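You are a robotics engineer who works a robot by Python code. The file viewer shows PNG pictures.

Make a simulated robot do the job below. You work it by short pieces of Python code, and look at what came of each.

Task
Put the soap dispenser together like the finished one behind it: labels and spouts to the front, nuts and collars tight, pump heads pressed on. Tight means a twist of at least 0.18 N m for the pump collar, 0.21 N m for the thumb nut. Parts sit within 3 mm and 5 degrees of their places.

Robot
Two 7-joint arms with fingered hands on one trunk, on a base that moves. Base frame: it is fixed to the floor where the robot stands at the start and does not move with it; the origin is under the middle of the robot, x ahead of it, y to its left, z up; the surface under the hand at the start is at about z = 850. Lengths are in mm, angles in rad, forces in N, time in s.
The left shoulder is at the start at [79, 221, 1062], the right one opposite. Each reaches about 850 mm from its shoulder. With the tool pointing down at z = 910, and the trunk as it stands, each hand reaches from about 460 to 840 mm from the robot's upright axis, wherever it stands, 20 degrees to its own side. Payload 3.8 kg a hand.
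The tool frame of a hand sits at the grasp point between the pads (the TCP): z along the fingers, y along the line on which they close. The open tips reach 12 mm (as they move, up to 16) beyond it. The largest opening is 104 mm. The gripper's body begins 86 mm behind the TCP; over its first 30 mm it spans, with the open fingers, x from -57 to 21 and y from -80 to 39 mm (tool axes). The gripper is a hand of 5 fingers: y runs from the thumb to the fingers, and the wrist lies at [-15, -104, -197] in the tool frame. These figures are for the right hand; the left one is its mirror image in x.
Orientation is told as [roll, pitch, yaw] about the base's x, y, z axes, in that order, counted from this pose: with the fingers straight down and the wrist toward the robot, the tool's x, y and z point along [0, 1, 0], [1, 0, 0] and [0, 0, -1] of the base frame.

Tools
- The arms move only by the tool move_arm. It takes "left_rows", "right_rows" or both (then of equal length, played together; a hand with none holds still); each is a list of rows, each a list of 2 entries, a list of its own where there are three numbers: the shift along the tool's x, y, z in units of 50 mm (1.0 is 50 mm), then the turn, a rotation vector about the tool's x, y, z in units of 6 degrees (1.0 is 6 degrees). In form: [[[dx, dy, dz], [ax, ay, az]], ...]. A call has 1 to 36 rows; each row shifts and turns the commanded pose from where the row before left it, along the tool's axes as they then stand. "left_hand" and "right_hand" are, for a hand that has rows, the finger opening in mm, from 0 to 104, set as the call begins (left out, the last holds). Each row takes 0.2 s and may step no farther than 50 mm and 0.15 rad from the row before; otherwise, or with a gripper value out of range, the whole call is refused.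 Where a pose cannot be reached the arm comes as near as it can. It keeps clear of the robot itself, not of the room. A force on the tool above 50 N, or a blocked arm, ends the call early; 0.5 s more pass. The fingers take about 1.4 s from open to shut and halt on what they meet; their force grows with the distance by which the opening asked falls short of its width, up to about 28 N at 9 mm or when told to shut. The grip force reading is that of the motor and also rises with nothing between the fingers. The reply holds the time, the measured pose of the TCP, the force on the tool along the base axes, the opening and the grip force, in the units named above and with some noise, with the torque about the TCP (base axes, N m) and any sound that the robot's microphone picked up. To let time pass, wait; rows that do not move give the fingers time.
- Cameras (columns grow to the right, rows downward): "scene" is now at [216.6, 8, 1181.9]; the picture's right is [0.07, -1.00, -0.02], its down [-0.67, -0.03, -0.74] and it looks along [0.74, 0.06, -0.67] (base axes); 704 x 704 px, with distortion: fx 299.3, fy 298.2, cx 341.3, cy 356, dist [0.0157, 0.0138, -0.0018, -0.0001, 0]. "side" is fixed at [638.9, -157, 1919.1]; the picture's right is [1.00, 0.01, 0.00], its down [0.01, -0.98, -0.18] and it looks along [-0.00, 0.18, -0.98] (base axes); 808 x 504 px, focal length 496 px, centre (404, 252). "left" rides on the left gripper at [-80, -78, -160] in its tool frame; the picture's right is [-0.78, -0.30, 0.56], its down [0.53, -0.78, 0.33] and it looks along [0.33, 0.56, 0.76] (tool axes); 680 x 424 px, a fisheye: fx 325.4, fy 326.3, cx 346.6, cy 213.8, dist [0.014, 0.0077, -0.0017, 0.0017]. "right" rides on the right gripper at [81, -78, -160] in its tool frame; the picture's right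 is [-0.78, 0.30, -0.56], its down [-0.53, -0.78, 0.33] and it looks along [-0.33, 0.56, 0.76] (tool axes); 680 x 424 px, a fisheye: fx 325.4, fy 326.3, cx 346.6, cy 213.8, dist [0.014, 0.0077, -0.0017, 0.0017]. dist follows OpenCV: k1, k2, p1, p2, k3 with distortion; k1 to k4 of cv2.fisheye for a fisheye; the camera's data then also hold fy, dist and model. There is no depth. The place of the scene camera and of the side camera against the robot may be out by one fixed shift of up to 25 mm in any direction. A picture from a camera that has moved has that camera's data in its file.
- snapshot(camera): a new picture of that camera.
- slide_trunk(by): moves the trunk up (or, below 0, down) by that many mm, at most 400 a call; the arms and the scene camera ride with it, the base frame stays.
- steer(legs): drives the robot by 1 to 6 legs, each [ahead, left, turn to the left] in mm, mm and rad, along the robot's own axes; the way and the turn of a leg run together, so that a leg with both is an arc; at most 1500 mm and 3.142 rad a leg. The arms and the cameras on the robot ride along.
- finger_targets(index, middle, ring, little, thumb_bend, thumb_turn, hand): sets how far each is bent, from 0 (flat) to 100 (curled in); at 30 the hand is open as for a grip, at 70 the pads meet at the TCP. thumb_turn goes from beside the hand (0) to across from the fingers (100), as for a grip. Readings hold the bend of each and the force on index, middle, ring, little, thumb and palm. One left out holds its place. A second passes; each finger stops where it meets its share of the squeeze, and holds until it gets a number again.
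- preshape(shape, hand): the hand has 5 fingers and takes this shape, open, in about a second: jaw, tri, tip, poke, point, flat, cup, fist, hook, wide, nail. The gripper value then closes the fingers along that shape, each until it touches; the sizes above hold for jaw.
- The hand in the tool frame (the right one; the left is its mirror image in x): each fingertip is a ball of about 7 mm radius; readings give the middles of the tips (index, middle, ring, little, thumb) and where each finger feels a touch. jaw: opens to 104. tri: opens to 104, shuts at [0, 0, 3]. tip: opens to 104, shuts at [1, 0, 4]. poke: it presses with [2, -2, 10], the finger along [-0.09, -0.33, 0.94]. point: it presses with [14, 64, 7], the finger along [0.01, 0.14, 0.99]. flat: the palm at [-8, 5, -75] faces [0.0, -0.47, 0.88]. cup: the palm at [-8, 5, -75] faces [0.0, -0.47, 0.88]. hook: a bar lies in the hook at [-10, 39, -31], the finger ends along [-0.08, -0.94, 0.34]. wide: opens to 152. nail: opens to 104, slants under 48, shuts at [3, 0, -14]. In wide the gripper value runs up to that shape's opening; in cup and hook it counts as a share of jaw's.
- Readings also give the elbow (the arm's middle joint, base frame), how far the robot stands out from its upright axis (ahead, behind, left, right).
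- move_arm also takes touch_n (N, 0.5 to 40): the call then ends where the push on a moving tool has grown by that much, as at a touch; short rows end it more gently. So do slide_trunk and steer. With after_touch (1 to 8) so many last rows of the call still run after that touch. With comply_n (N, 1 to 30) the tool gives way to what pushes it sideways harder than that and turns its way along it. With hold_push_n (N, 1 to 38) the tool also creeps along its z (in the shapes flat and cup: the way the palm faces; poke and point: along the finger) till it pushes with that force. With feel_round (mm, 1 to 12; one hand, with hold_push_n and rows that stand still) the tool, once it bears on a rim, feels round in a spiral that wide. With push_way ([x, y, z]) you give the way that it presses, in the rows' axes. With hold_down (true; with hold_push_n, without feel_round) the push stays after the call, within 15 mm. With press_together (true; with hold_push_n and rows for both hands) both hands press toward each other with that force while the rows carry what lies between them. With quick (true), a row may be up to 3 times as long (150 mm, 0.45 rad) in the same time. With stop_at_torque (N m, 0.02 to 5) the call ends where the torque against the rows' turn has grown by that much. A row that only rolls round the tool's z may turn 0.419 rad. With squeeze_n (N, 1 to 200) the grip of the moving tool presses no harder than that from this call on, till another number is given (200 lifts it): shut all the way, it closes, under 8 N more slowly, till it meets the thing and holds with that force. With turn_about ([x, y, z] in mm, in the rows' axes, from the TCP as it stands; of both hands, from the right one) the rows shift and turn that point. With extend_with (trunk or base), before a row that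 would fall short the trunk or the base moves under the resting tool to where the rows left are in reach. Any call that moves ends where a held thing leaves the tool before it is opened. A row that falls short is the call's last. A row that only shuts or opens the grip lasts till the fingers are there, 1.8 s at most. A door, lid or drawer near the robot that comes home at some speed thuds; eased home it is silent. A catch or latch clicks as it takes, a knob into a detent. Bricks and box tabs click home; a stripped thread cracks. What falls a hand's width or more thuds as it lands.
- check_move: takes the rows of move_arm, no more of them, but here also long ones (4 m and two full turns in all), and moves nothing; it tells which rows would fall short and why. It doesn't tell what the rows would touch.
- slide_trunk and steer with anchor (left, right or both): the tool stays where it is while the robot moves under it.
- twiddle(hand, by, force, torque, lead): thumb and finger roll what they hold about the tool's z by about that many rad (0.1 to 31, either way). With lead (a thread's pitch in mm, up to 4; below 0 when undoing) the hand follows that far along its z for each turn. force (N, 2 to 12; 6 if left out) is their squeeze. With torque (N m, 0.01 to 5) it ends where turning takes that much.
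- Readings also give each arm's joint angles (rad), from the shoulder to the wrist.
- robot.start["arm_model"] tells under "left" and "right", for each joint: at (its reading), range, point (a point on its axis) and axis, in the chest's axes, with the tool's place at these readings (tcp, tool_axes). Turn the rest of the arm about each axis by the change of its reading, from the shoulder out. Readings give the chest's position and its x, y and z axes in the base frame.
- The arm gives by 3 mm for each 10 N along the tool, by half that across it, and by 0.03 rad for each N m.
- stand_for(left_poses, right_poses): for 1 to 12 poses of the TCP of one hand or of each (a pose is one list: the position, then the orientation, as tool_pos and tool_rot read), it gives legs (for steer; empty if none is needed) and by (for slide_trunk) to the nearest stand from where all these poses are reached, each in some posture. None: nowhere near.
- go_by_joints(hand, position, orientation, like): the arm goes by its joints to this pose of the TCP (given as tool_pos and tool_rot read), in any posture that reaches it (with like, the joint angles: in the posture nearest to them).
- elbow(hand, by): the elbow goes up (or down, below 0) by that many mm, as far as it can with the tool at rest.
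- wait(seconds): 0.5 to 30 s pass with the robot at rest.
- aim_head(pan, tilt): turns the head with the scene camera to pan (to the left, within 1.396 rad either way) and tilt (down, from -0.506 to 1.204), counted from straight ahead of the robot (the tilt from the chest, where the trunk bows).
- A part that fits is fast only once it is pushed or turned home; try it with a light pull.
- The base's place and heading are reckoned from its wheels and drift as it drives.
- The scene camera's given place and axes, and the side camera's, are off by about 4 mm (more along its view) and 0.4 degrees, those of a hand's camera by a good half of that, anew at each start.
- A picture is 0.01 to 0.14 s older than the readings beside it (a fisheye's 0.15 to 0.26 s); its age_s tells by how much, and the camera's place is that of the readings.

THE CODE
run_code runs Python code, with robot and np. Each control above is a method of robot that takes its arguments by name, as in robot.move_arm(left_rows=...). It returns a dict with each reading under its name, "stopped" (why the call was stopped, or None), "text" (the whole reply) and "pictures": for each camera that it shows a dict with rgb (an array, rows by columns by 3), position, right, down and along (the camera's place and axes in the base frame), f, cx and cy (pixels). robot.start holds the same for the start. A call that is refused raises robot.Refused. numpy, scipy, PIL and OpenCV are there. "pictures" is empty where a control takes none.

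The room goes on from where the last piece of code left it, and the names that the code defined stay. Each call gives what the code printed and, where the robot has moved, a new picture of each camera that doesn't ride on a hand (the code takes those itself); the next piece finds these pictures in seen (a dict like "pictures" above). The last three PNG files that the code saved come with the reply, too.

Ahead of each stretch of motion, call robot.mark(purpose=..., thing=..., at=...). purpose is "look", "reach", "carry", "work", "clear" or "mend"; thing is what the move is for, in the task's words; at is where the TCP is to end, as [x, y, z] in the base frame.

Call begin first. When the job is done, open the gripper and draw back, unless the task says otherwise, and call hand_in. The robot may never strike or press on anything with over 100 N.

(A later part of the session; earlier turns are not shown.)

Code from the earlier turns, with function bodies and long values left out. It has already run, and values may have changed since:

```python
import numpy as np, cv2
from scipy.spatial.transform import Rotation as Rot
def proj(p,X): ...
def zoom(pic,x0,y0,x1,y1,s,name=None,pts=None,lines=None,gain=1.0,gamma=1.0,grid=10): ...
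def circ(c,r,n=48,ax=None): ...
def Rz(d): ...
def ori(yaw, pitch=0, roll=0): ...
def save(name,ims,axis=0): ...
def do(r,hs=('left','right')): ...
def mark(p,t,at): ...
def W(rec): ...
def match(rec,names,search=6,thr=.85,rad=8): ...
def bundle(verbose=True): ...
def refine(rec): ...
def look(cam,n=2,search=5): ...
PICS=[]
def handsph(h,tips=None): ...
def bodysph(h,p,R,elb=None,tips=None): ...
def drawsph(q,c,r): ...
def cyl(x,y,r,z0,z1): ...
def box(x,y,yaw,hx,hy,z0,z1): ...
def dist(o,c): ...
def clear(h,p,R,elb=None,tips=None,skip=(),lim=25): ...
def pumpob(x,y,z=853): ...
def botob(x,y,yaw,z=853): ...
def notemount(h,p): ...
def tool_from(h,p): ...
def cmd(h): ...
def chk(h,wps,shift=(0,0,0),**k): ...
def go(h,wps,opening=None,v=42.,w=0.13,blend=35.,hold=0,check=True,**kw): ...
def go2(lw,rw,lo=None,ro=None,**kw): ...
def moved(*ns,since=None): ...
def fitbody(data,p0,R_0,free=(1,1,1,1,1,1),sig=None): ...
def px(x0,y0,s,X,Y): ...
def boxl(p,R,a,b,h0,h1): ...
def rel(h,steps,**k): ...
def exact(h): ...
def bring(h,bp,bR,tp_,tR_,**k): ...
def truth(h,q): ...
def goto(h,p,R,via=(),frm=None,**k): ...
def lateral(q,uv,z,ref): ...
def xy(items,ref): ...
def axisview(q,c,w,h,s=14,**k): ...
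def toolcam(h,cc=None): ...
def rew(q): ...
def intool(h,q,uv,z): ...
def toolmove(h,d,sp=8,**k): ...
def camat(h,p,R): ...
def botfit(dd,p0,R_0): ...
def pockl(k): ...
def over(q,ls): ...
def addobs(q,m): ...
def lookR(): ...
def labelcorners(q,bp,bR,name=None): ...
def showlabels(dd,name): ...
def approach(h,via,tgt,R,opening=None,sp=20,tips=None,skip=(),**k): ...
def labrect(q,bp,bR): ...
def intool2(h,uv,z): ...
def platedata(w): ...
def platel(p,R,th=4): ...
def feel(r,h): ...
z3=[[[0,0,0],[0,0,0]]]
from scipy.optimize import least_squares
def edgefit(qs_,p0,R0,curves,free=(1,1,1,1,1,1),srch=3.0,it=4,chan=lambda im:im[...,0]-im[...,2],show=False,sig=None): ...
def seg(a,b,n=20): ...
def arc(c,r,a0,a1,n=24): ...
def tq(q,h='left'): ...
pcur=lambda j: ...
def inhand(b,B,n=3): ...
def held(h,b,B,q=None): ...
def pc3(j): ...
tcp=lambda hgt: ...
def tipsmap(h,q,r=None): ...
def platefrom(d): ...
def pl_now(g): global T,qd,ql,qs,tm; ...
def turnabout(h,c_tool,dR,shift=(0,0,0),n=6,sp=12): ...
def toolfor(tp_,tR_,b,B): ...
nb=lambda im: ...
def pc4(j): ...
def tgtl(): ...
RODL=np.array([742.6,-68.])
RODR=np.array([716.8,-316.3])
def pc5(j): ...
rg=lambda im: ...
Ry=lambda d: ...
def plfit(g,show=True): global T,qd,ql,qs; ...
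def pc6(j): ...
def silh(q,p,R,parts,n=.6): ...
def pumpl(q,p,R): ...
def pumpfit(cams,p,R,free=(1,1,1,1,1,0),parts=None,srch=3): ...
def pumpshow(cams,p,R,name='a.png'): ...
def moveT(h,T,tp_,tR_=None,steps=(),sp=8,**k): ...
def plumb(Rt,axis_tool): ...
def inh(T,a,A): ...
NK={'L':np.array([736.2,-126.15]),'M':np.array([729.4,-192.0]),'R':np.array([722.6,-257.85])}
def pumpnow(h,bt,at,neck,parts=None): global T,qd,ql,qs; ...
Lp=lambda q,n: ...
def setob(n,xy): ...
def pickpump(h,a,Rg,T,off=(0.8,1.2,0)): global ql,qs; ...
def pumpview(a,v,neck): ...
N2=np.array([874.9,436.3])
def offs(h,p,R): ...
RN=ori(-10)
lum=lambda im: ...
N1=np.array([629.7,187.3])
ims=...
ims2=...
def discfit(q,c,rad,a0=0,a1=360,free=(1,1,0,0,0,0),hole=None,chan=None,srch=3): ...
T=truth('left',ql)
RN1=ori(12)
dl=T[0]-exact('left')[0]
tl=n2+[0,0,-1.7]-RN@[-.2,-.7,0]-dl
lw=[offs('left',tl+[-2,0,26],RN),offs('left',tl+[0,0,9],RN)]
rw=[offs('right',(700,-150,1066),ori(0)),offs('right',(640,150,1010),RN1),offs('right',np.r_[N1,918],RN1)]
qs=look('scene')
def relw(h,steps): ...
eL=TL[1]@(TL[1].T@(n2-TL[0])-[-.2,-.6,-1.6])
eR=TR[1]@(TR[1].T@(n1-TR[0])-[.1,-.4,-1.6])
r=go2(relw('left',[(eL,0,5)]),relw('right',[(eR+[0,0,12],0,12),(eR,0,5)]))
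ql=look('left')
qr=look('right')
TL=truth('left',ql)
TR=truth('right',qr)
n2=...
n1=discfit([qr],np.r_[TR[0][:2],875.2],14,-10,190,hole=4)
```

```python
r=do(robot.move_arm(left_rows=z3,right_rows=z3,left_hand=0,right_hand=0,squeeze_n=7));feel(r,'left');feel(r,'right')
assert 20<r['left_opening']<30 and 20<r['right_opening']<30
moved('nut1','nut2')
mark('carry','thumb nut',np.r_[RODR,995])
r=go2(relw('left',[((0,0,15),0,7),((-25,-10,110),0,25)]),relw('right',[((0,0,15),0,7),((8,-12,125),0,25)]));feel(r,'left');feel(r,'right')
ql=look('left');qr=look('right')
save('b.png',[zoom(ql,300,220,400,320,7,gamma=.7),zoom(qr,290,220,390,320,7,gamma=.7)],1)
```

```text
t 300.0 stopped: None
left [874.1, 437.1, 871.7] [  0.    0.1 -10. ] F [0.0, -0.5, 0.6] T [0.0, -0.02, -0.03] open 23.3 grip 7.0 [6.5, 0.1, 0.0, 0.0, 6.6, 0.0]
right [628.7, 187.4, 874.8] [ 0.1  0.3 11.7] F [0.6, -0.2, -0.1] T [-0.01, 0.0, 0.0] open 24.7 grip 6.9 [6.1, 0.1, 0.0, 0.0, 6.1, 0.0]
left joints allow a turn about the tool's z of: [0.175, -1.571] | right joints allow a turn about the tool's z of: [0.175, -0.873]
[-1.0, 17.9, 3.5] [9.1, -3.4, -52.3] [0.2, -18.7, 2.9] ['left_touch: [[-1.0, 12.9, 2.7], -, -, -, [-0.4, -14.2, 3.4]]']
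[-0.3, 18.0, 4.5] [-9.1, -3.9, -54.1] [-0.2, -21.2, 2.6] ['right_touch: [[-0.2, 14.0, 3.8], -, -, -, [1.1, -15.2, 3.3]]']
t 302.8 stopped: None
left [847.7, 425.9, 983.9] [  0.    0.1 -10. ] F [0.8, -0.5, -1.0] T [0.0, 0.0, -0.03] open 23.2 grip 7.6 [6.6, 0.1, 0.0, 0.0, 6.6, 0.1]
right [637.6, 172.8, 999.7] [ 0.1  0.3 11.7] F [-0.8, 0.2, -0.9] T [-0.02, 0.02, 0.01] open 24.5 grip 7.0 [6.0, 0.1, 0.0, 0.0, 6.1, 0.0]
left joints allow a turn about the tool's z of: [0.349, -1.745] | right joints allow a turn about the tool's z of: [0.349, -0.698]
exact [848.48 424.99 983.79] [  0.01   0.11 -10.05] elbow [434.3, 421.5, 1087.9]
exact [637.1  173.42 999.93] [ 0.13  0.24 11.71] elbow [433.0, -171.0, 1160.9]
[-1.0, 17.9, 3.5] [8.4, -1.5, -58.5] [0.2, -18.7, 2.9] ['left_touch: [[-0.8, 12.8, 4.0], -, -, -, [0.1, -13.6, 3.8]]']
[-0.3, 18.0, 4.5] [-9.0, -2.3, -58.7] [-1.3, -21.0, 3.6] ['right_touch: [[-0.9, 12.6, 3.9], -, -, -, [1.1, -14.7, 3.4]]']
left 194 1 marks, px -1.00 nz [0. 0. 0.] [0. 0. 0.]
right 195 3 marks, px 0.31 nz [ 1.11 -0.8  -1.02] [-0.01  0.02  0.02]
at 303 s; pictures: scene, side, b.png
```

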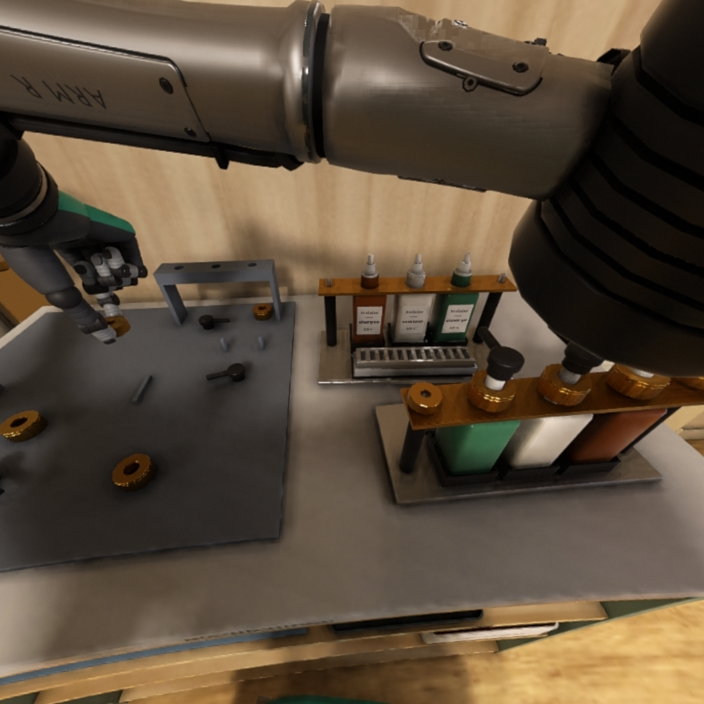

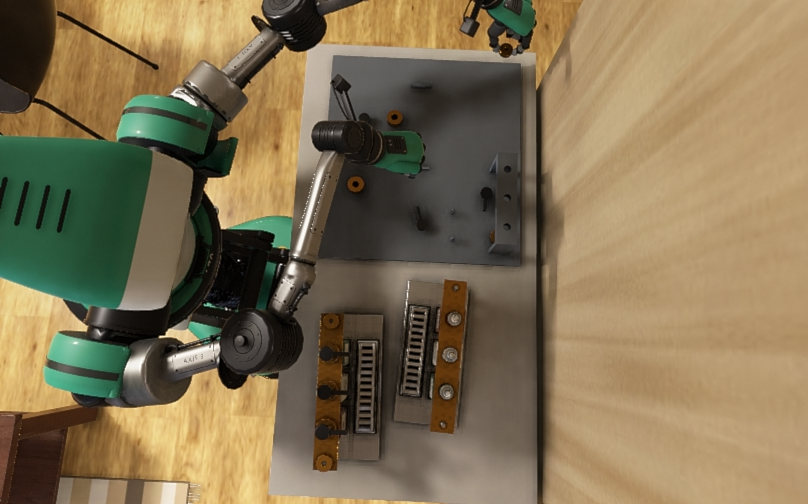

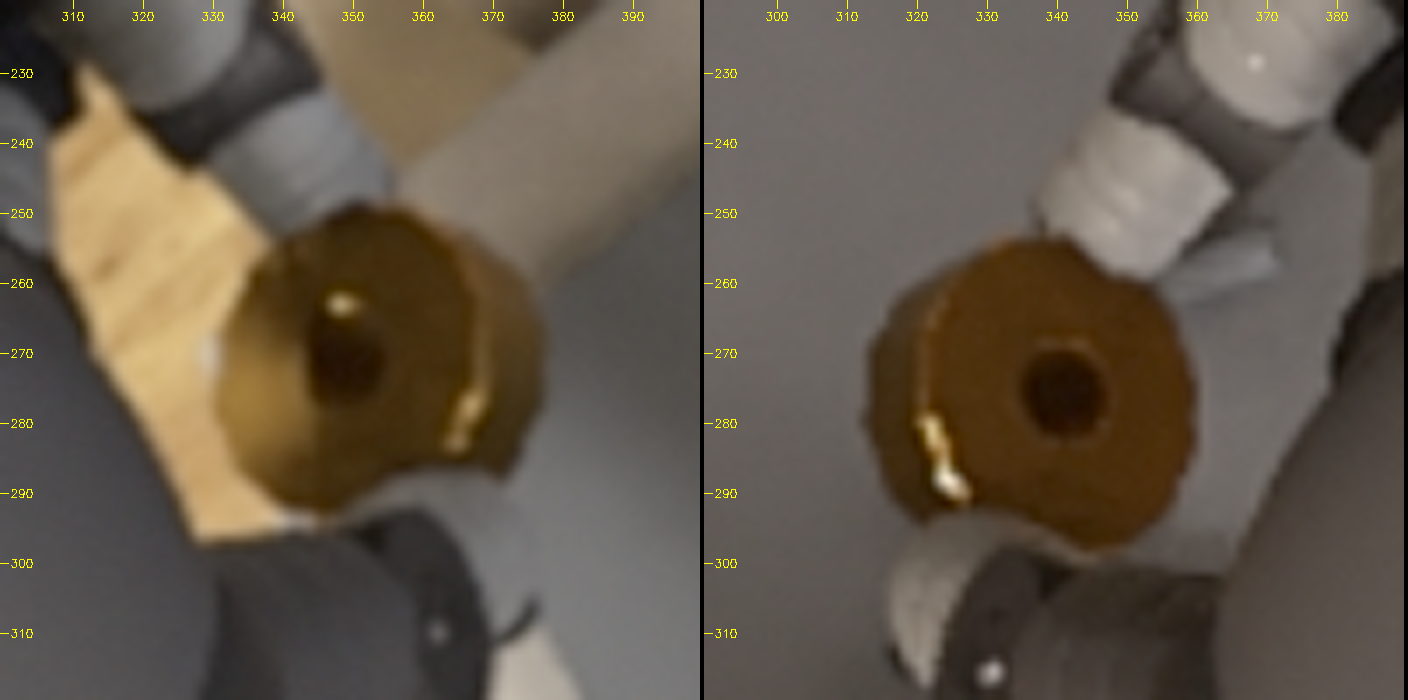

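```python
RL=ori(-22);RR=ori(-8)
lw=[offs('left',(800,280,1040),RL),offs('left',np.r_[RODL+[2,25],1042],RL),offs('left',np.r_[RODL,1006],RL)+(12,)]
rw=[offs('right',(660,20,1055),ori(4)),offs('right',(700,-290,1058),RR),offs('right',np.r_[RODR,1007],RR)+(12,)]
r=go2(lw,rw);feel(r,'left');feel(r,'right')
ql=look('left');qr=look('right');qs=look('scene');TL=truth('left',ql);TR=truth('right',qr);print(TL[0],TR[0])
save('a.png',[zoom(ql,300,220,420,330,6,gamma=.7),zoom(qr,270,220,390,330,6,gamma=.7)],1)
save('b.png',[zoom(qs,300,240,360,300,12,gamma=.7),zoom(qs,475,235,535,295,12,gamma=.7)],1)
```

```text
t 307.4 stopped: None
left [744.2, -65.2, 1008.2] [  0.1  -0.1 -21.7] F [0.3, -0.9, -0.7] T [-0.02, -0.02, 0.02] open 21.4 grip 6.4 [7.2, 0.0, 0.0, 0.0, 7.2, 0.0]
right [713.8, -315.8, 1005.1] [-0.2 -0.3 -7.9] F [-0.6, -0.5, -0.6] T [-0.02, -0.02, 0.01] open 23.3 grip 3.2 [3.1, 0.0, 0.0, 0.0, 3.1, 0.0]
left joints allow a turn about the tool's z of: [1.745, -1.745] | right joints allow a turn about the tool's z of: [1.92, -0.349]
exact [ 744.26  -66.13 1008.04] [  0.05  -0.2  -21.68] elbow [518.9, 270.9, 1108.0]
exact [ 714.18 -315.68 1004.43] [-0.25 -0.33 -7.9 ] elbow [326.9, -467.9, 1125.2]
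[-1.0, 17.9, 3.5] [8.4, -1.5, -58.5] [-1.4, -19.4, 2.8] ['left_touch: [[-1.0, 14.2, 3.9], -, -, -, [-1.5, -13.3, 2.9]]']
[0.3, 18.1, 3.7] [-8.9, -2.8, -54.4] [-0.3, -20.0, 3.4] ['right_touch: [[-0.4, 13.5, 3.6], -, -, -, [2.3, -15.4, 2.9]]']
left 196 3 marks, px 0.21 nz [-1.04  0.68  1.64] [ 0.06 -0.01 -0.04]
right 197 4 marks, px 0.70 nz [-0.31 -0.62 -0.02] [-0.01  0.    0.05]
scene 198 12 marks, px 0.44 nz [-0.22 -0.25 -0.02] [0.01 0.01 0.  ]
[ 743.36  -66.3  1009.58] [ 714.32 -316.16 1003.76]
at 307 s; pictures: scene, side, a.png, b.png
```

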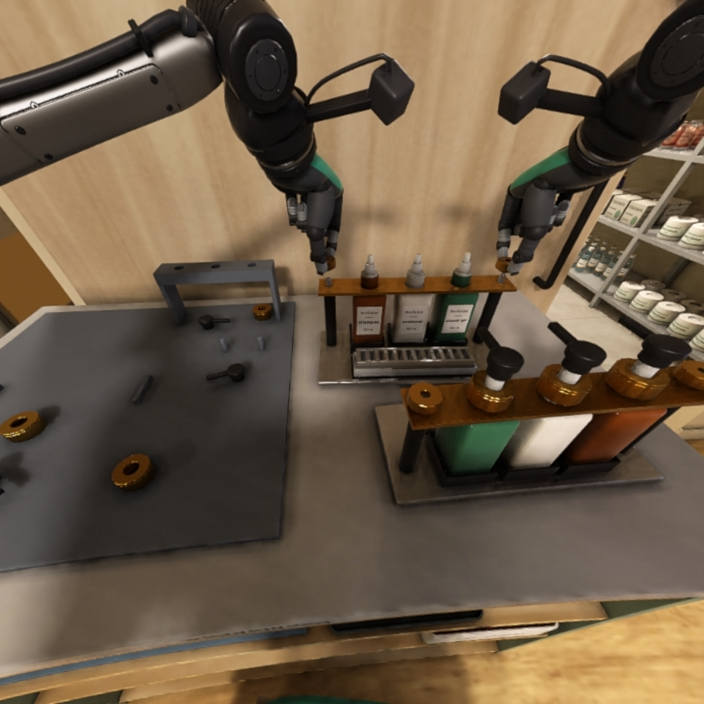

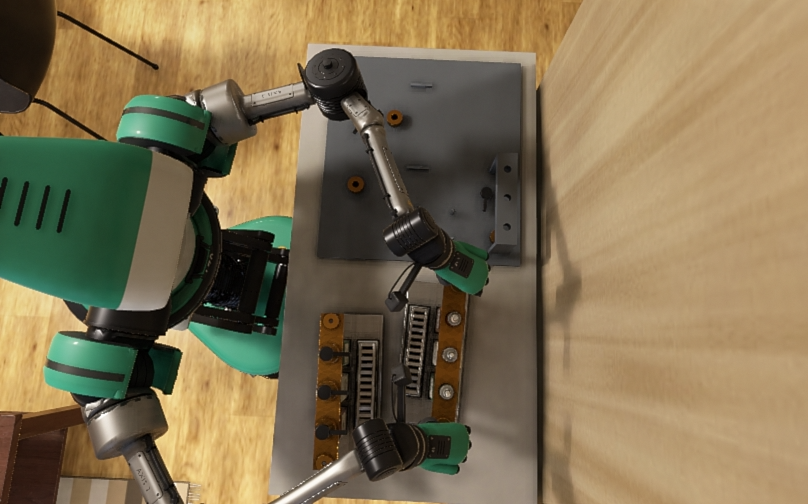

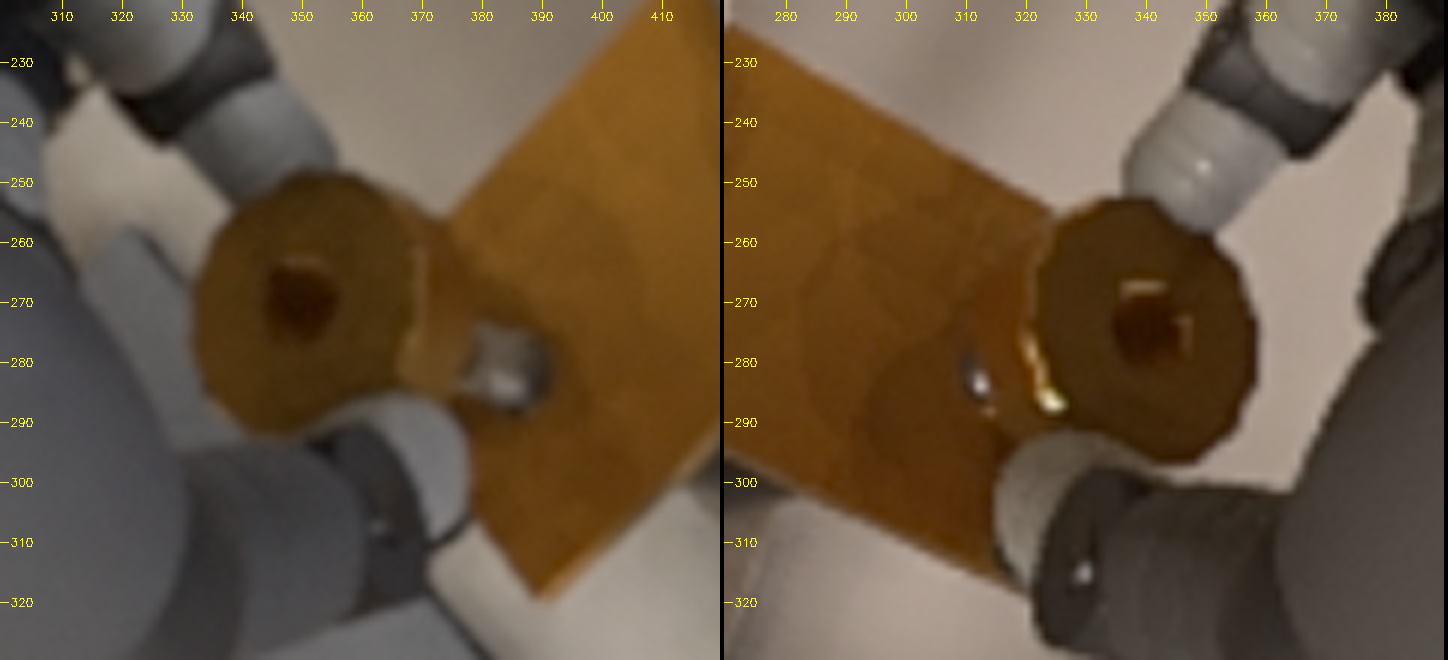

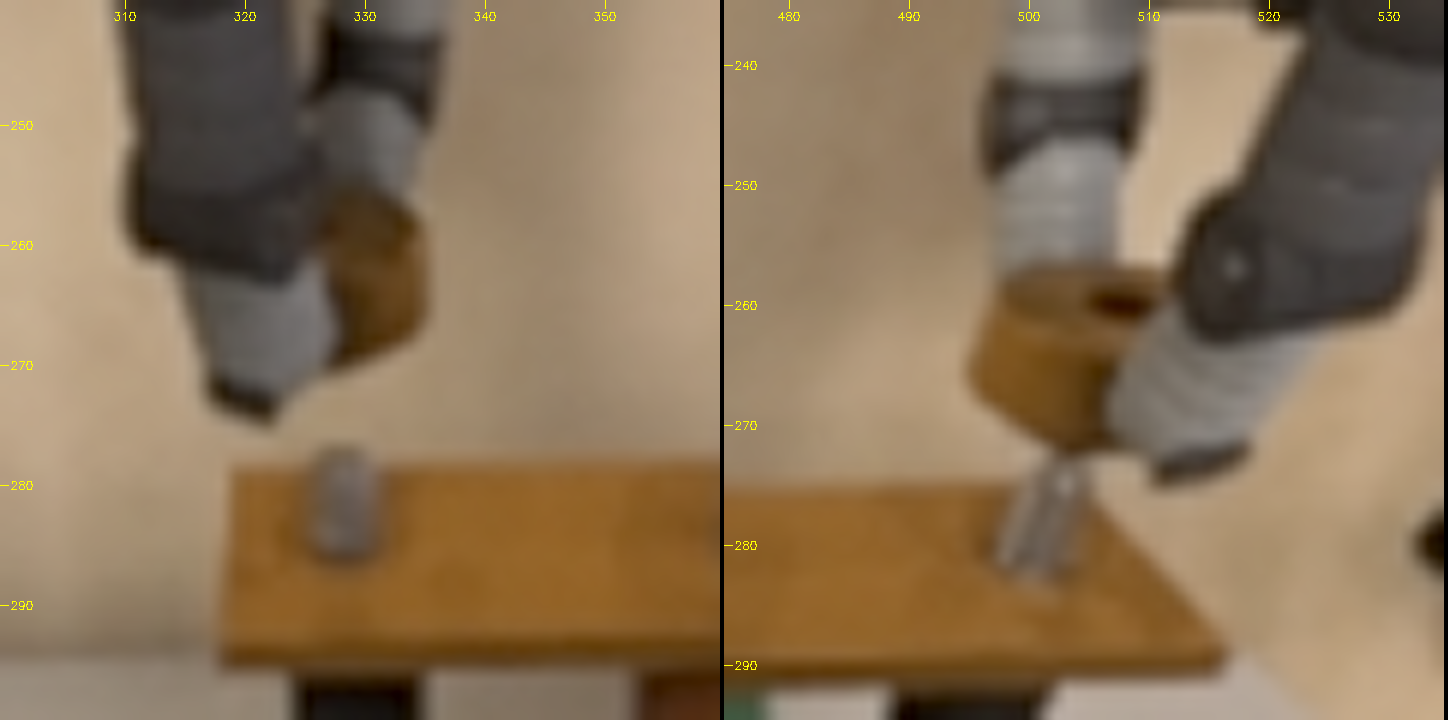

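```python
def nutl(p,R): return [circ(p,14,48,R),circ(p,4,24,R),circ(p-10*R[:,2],14,48,R),circ(p-16*R[:,2],4,24,R)]
def rodl(c): return [circ(np.r_[c,984],3.5,24),circ(np.r_[c,972.2],4,24)]
def ellpts(q,pts,c0,rad,hole_px,free=(1,1,1,1,1,0),extra=()):
    """fit a ring (top rim) to picked pixels"""
    t=np.linspace(0,2*np.pi,720);ring=lambda r_,z_:np.c_[r_*np.cos(t),r_*np.sin(t),np.full(720,z_)];fr=np.array(free,bool)
    def un(v):
        u=np.zeros(6);u[fr]=v;return np.array(c0,float)+u[:3],Rot.from_rotvec(u[3:]/100).as_matrix()
    def dd(qq,ps,p,R,r_,z_):
        uv=proj(qq,ring(r_,z_)@R.T+p);c=uv.mean(0);o=[]
        for x in ps:
            i=np.hypot(*(uv-x).T).argmin();tn=uv[(i+1)%720]-uv[i-1];n=np.array([-tn[1],tn[0]])/np.linalg.norm(tn);o.append((x-uv[i])@n)
        return o
    def res(v):
        p,R=un(v);e=dd(q,pts,p,R,rad,0)+list(proj(q,p)[0]-hole_px)
        for qq,ps,r_,z_ in extra: e+=dd(qq,ps,p,R,r_,z_) if r_ else list(proj(qq,p+R@[0,0,z_])[0]-ps)
        return np.array(e)
    s=least_squares(res,np.zeros(fr.sum()),diff_step=None,x_scale=1,loss='soft_l1',f_scale=.5);p,R=un(s.x)
    print('ring',p,'axis tilt deg',np.degrees(R[:2,2]),'res',np.abs(s.fun).mean().round(2));return p,R
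PX=lambda x0,y0,s,l:[px(x0,y0,s,*v) for v in l]
nl,NL=ellpts(ql,PX(300,220,6,[(193,330),(205,262),(240,210),(330,170),(380,188),(420,260),(414,335),(270,436),(222,400)]),TL[0]+[0,0,3],14,px(300,220,6,301,303),
   extra=[(ql,PX(300,220,6,[(473,280),(470,340),(440,220)]),14,-10),(qs,PX(300,240,12,[(428,255),(400,203)]),14,0),(qs,PX(300,240,12,[(428,320),(390,352),(345,368)]),14,-10)])
nr,NR=ellpts(qr,PX(270,220,6,[(1258-724,345),(1245-724,415),(1185-724,464),(1130-724,197),(1070-724,215),(1033-724,285),(1035-724,350),(1240-724,275)]),TR[0]+[0,0,.5],14,px(270,220,6,1146-724,328),
   extra=[(qr,PX(270,220,6,[(976-724,330),(990-724,275)]),14,-10),(qs,px(475,235,12,1118-724,302),0,0),(qs,PX(475,235,12,[(1000-724,285),(1080-724,268)]),14,0),(qs,PX(475,235,12,[(968-724,375),(1000-724,415)]),14,-10)])
print('bottom of bore - rod top',nl-16*NL[:,2]-np.r_[RODL,984],nr-16*NR[:,2]-np.r_[RODR,984])
def nutshow():
    save('a.png',[zoom(ql,310,230,410,310,7,gamma=.7,lines=over(ql,nutl(nl,NL)+rodl(RODL))),zoom(qr,280,230,380,310,7,gamma=.7,lines=over(qr,nutl(nr,NR)+rodl(RODR)))],1)
    save('b.png',[zoom(qs,300,240,360,300,12,gamma=.7,lines=over(qs,nutl(nl,NL)+rodl(RODL))),zoom(qs,475,235,535,295,12,gamma=.7,lines=over(qs,nutl(nr,NR)+rodl(RODR)))],1)
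nutshow()
```

```text
ring [ 744.85  -65.54 1009.69] axis tilt deg [ 1.99 -0.35] res 0.22
ring [ 713.57 -315.96 1004.5 ] axis tilt deg [ 3.21 -1.75] res 0.4
bottom of bore - rod top [1.7  2.55 9.7 ] [-4.13  0.83  4.54]
at 307 s; pictures: a.png, b.png
```

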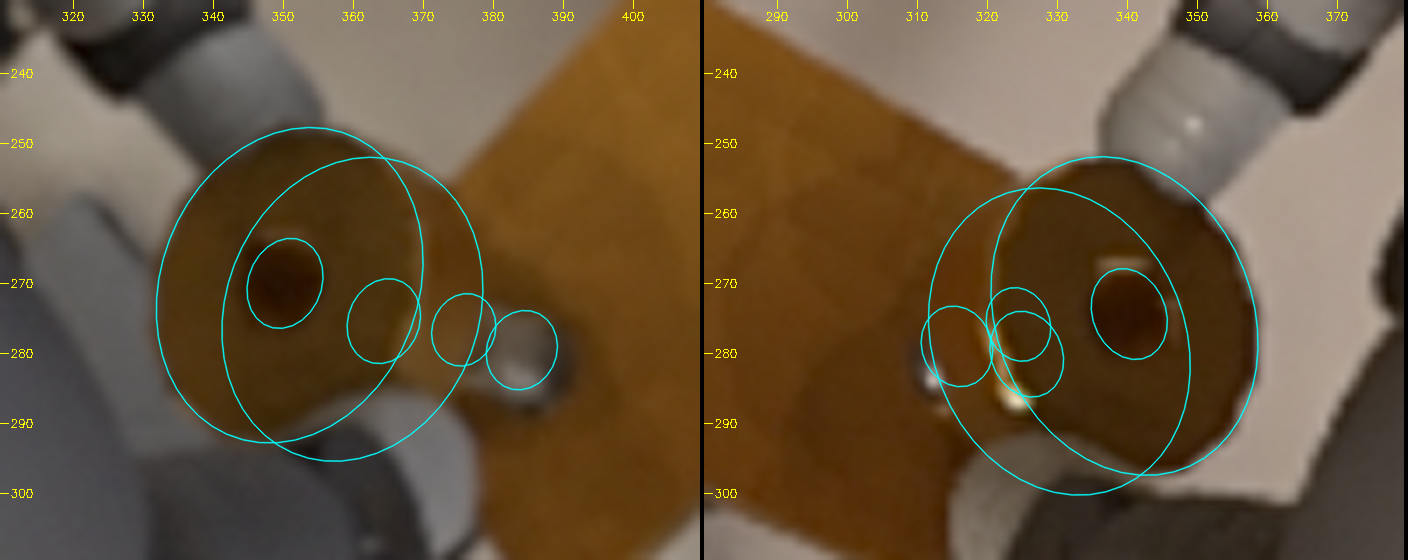

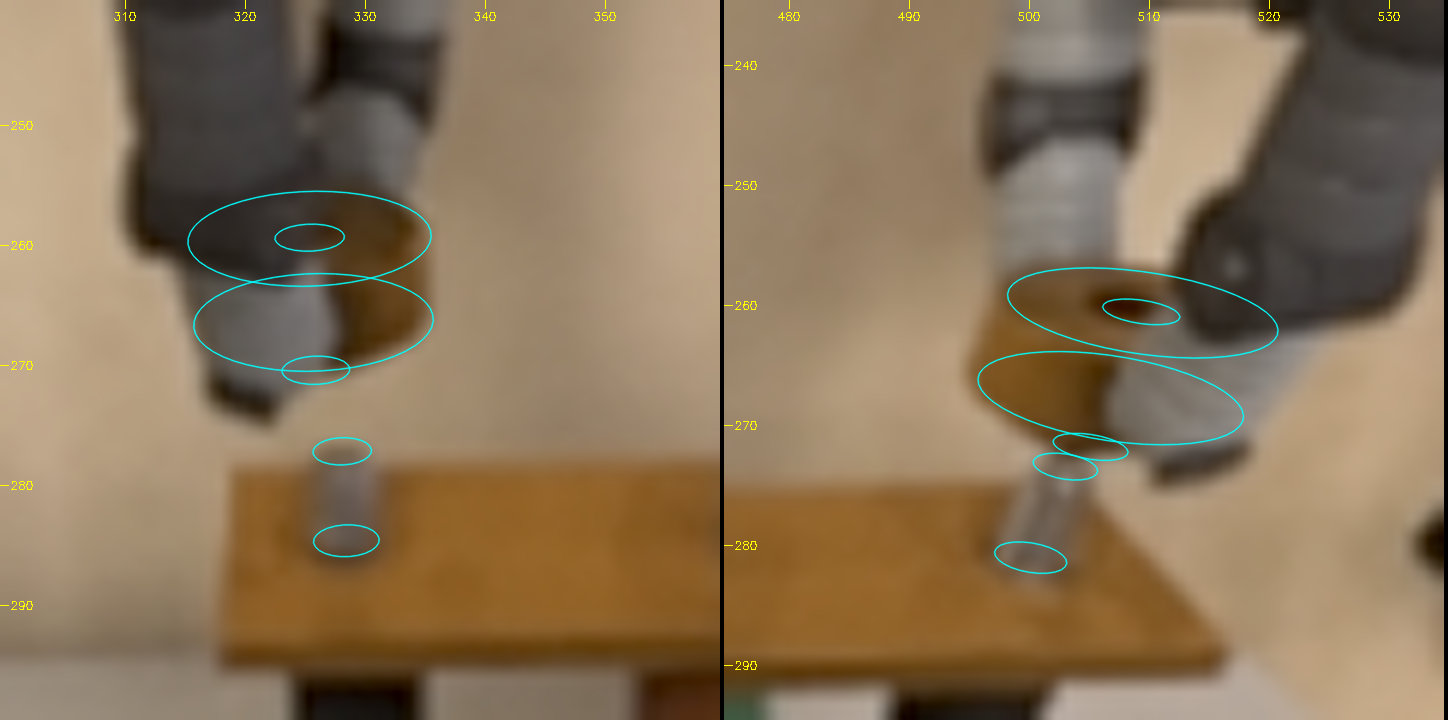

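```python
plR=Rz(84.15);plp=np.array([729.3,-192.3,972.0])
def lock(q,x0,x1,end=None,srch=5,name=None):
    """shift a camera so that the seated plate's edges between x0 and x1 (along the plate) fit"""
    l=plR.T@(q['position']-plp);zf=0 if l[1]>-22 else -5;zn=-5 if l[1]>22 else 0
    cv=[seg((x0,-22,zf),(x1,-22,zf),40),seg((x0,22,zn),(x1,22,zn),40)]
    if end: cv.append(seg((end*140,-20,0),(end*140,20,0),30))
    a,A=edgefit([q],plp,plR,lambda j:cv,free=(1,1,0,0,0,0),chan=rg,srch=srch,it=5)
    q2=dict(q);q2['position']=q['position']-(a-plp);return q2,-(a-plp)
ql2,dl=lock(ql,70,139,1);qr2,dr=lock(qr,-139,-60,-1);print(dl,dr)
save('c.png',[zoom(ql2,330,170,490,340,4,gamma=.7,lines=over(ql2,platel(plp,plR,5)+rodl(RODL))),zoom(qr2,200,170,360,340,4,gamma=.7,lines=over(qr2,platel(plp,plR,5)+rodl(RODR)))],1)
```

```text
edgefit [ 727.93 -192.48  972.  ] [ 0.    0.   84.15] n 65 med px 0.34
edgefit [ 727.91 -194.37  972.  ] [ 0.    0.   84.15] n 64 med px 0.35
[ 1.37  0.18 -0.  ] [ 1.39  2.07 -0.  ]
at 307 s; pictures: c.png
```

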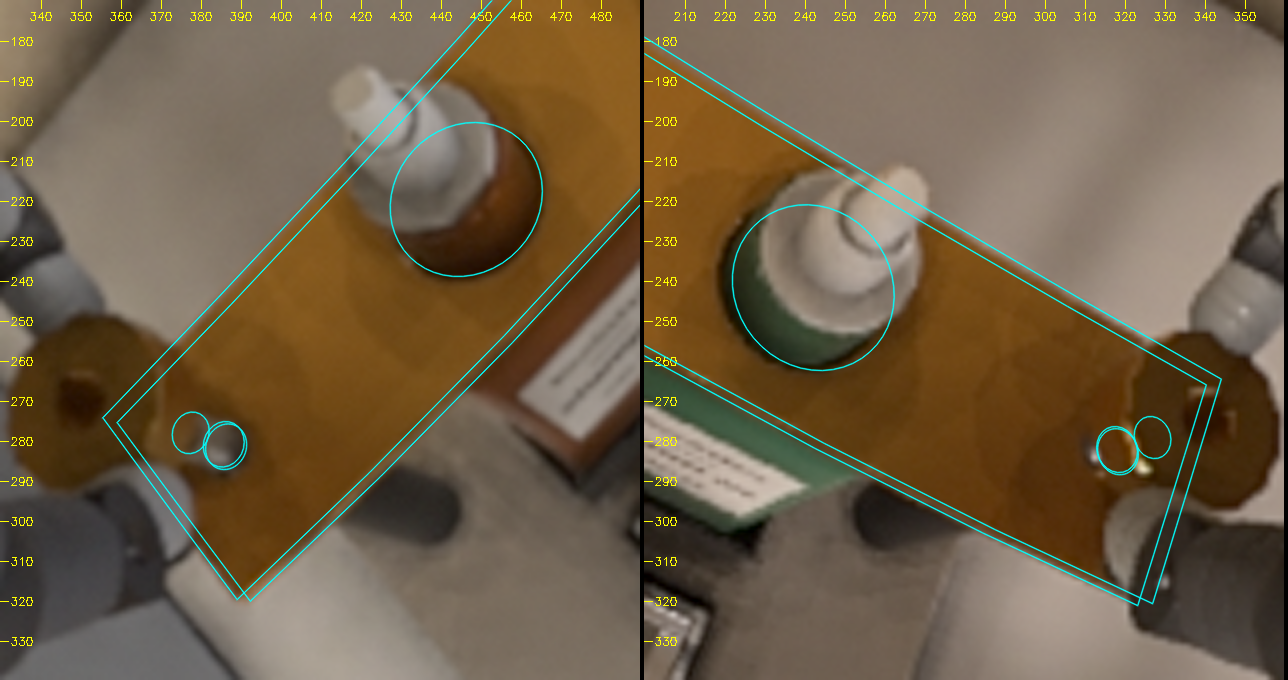

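```python
def lock(q,x0,x1,end=None,holes=(),srch=5):
    l=plR.T@(q['position']-plp);zf=0 if l[1]>-22 else -5;zn=-5 if l[1]>22 else 0
    cv=[seg((x0,-22,zf),(x1,-22,zf),40),seg((x0,22,zn),(x1,22,zn),40)]
    if end: cv.append(seg((end*140,-10,0),(end*140,20,0),20))
    for hx in holes:
        az=np.degrees(np.arctan2(l[1],l[0]-hx));cv.append(arc((hx,0,0),13.6,az-75,az+75,40))
    a,A=edgefit([q],plp,plR,lambda j:cv,free=(1,1,0,0,0,0),chan=rg,srch=srch,it=5)
    q2=dict(q);q2['position']=q['position']-(a-plp);return q2,-(a-plp)
ql2,dl=lock(ql,70,139,1,(66.2,));qr2,dr=lock(qr,-115,-85,None,(-66.2,));print(dl,dr)
save('c.png',[zoom(ql2,330,170,490,340,4,gamma=.7,lines=over(ql2,platel(plp,plR,5)+rodl(RODL))),zoom(qr2,200,170,360,340,4,gamma=.7,lines=over(qr2,platel(plp,plR,5)+rodl(RODR)))],1)
ql0,qr0=ql,qr;ql,qr=ql2,qr2
nl,NL=ellpts(ql,PX(300,220,6,[(193,330),(205,262),(240,210),(330,170),(380,188),(420,260),(414,335),(270,436),(222,400)]),TL[0]+[0,0,3],14,px(300,220,6,301,303),
   extra=[(ql,PX(300,220,6,[(473,280),(470,340),(440,220)]),14,-10),(qs,PX(300,240,12,[(428,255),(400,203)]),14,0),(qs,PX(300,240,12,[(428,320),(390,352),(345,368)]),14,-10)])
nr,NR=ellpts(qr,PX(270,220,6,[(1258-724,345),(1245-724,415),(1185-724,464),(1130-724,197),(1070-724,215),(1033-724,285),(1035-724,350),(1240-724,275)]),TR[0]+[0,0,.5],14,px(270,220,6,1146-724,328),
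   extra=[(qr,PX(270,220,6,[(976-724,330),(990-724,275)]),14,-10),(qs,px(475,235,12,1118-724,302),0,0),(qs,PX(475,235,12,[(1000-724,285),(1080-724,268)]),14,0),(qs,PX(475,235,12,[(968-724,375),(1000-724,415)]),14,-10)])
print('bottom of bore - rod top',nl-16*NL[:,2]-np.r_[RODL,984],nr-16*NR[:,2]-np.r_[RODR,984]);nutshow()
```

```text
edgefit [ 727.59 -192.42  972.  ] [ 0.    0.   84.15] n 97 med px 0.28
edgefit [ 727.41 -192.29  972.  ] [ 0.    0.   84.15] n 108 med px 0.15
[ 1.71  0.12 -0.  ] [ 1.89 -0.01 -0.  ]
ring [ 747.07  -65.22 1008.84] axis tilt deg [1.18 0.02] res 0.21
ring [ 715.76 -316.42 1003.7 ] axis tilt deg [ 3.45 -1.28] res 0.25
bottom of bore - rod top [4.14 2.77 8.84] [-2.    0.24  3.73]
at 307 s; pictures: c.png, a.png, b.png
```

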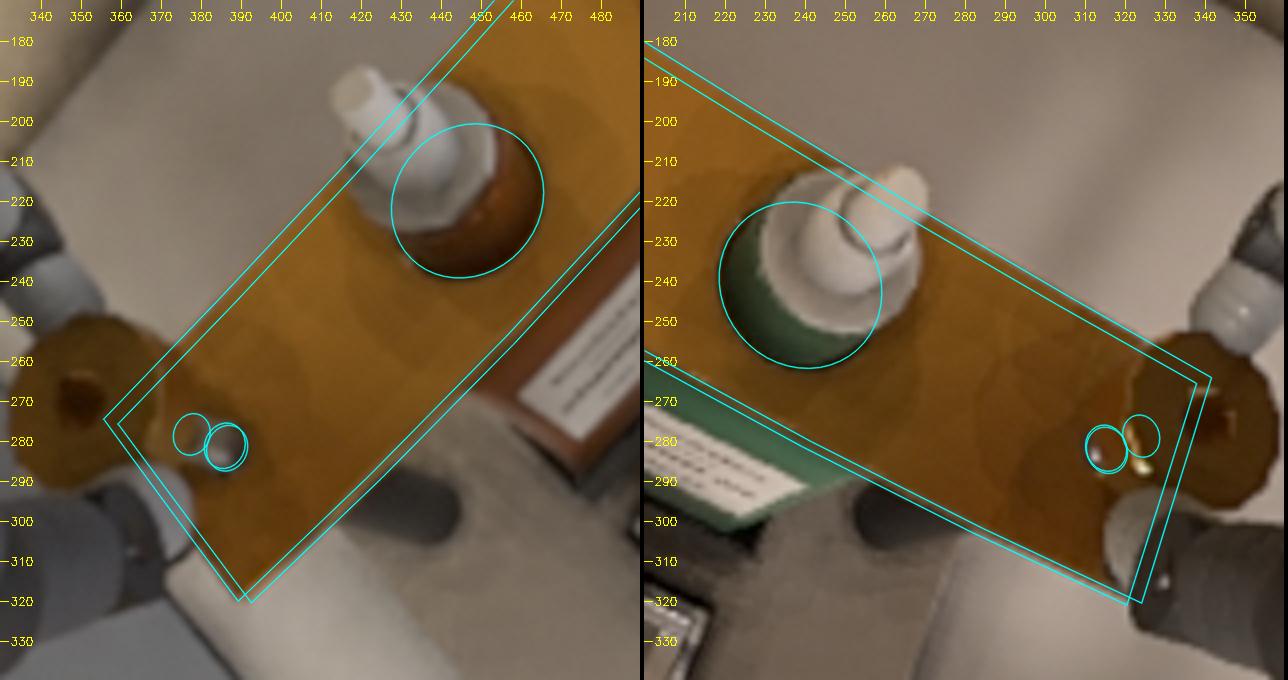

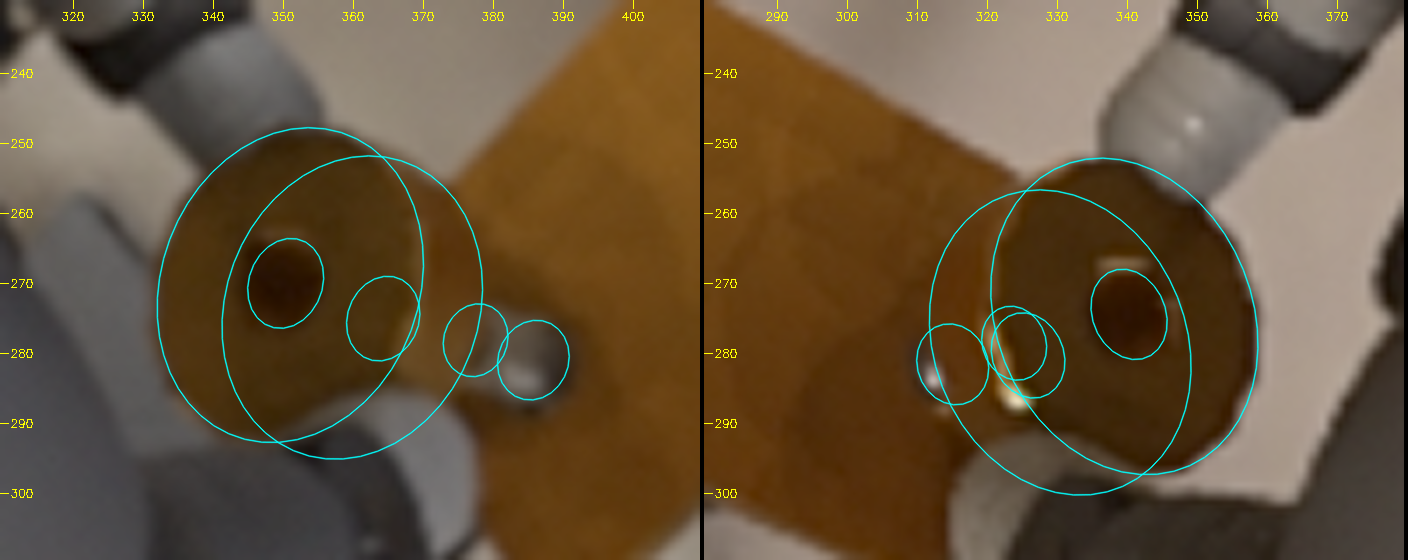

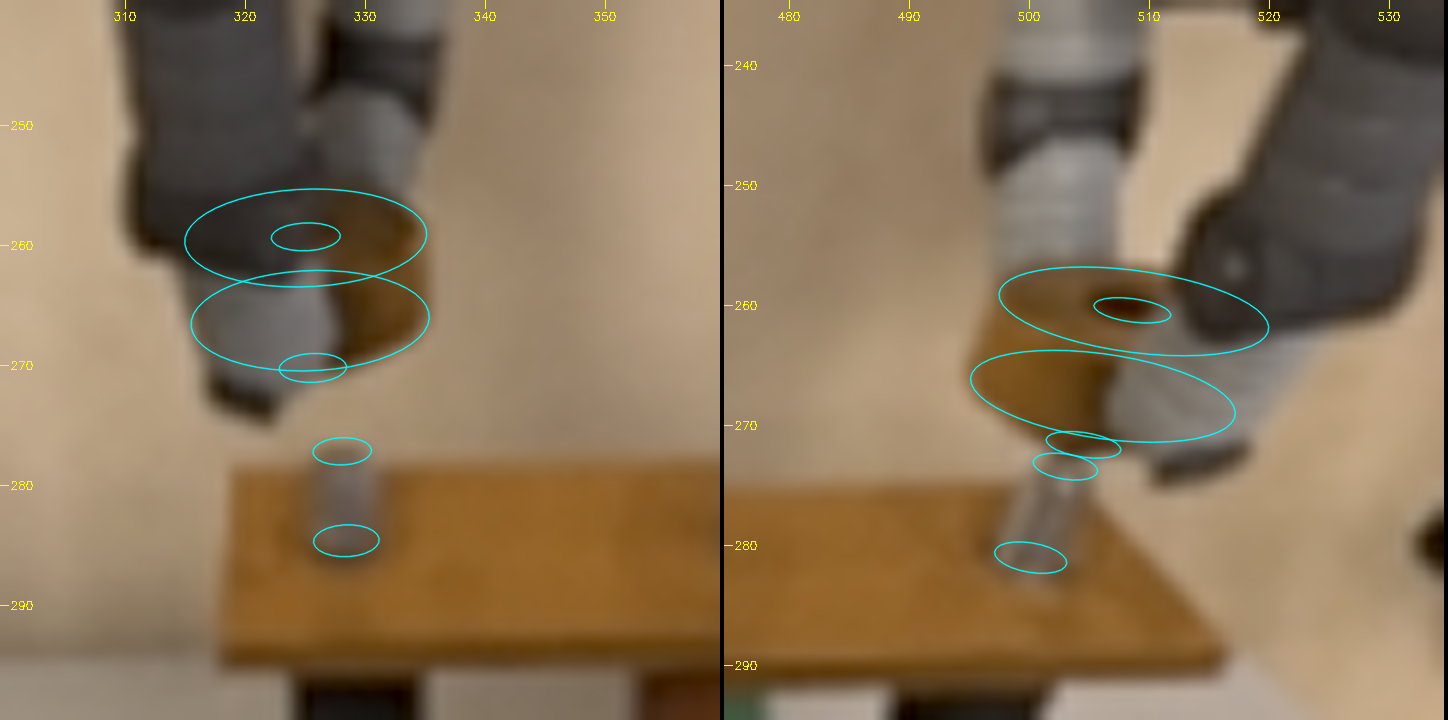

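```python
TL=(TL[0]+dl,TL[1]);TR=(TR[0]+dr,TR[1])
INH={'left':(TL[1].T@(nl-TL[0]),TL[1].T@NL),'right':(TR[1].T@(nr-TR[0]),TR[1].T@NR)};print(INH['left'][0],INH['right'][0])
def alignw(h,T,bp,v,tp_,sp=3,k=1.):
    """waypoint that takes body point bp (axis v) to tp_ with the axis upright"""
    c=np.cross(v,[0,0,1.]);D=Rot.from_rotvec(c*k).as_matrix();d=np.array(tp_,float)+D@(T[0]-bp)-T[0]
    return relw(h,[(d,D,sp)])
r=go2(alignw('left',TL,nl-16*NL[:,2]-[.4,.1,0],NL[:,2],np.r_[RODL,986.5]),alignw('right',TR,nr-16*NR[:,2],NR[:,2],np.r_[RODR,986.5],k=.8))
def nutnow(h):
    global ql,qr,qs,nl,NL,nr,NR,TL,TR
    q=look(h);T=truth(h,q)
    q,d=lock(q,70,139,1,(66.2,)) if h=='left' else lock(q,-115,-85,None,(-66.2,))
    T=(T[0]+d,T[1]);n,N=T[0]+T[1]@INH[h][0],T[1]@INH[h][1]
    print(h,'TCP',T[0],'bore - rod',n-16*N[:,2]-np.r_[RODL if h=='left' else RODR,984],'tilt',np.degrees(N[:2,2]))
    if h=='left': ql,nl,NL,TL=q,n,N,T
    else: qr,nr,NR,TR=q,n,N,T
nutnow('left');nutnow('right');qs=look('scene');nutshow()
```

```text
[1.63 1.5  0.75] [-0.31 -0.42  0.06]
t 308.7 stopped: None
left [741.1, -68.2, 1001.1] [  0.4  -1.1 -21.8] F [0.0, 0.4, -0.6] T [-0.02, -0.03, -0.05] open 21.4 grip 7.2 [7.1, 0.0, 0.0, 0.0, 7.2, 0.0]
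right [717.3, -315.7, 1005.5] [-0.9 -2.9 -7.8] F [0.3, 0.0, -0.7] T [0.01, 0.02, -0.04] open 23.3 grip 3.5 [3.1, 0.0, 0.0, 0.0, 3.2, 0.0]
left joints allow a turn about the tool's z of: [1.745, -1.745] | right joints allow a turn about the tool's z of: [2.094, -0.349]
exact [ 740.73  -68.37 1001.01] [  0.36  -1.08 -21.78] elbow [520.8, 275.1, 1106.9]
exact [ 716.49 -315.13 1005.74] [-0.75 -2.86 -7.81] elbow [325.5, -468.9, 1123.8]
left 199 3 marks, px 0.20 nz [-0.04  0.29  0.99] [ 0.04 -0.06 -0.08]
edgefit [ 727.37 -192.67  972.  ] [ 0.    0.   84.15] n 98 med px 0.4
left TCP [ 742.48  -67.92 1002.04] bore - rod [1.81 1.02 1.33] tilt [0.31 0.08]
right 200 3 marks, px 0.28 nz [ 0.89 -0.26 -1.24] [-0.05  0.    0.09]
edgefit [ 728.21 -192.03  972.  ] [ 0.    0.   84.15] n 101 med px 0.19
right TCP [ 717.8  -315.11 1004.81] bore - rod [0.26 1.08 4.73] tilt [ 1.   -0.53]
scene 201 12 marks, px 0.40 nz [-0.33 -0.36  0.  ] [0.01 0.   0.  ]
at 309 s; pictures: scene, side, a.png, b.png
```

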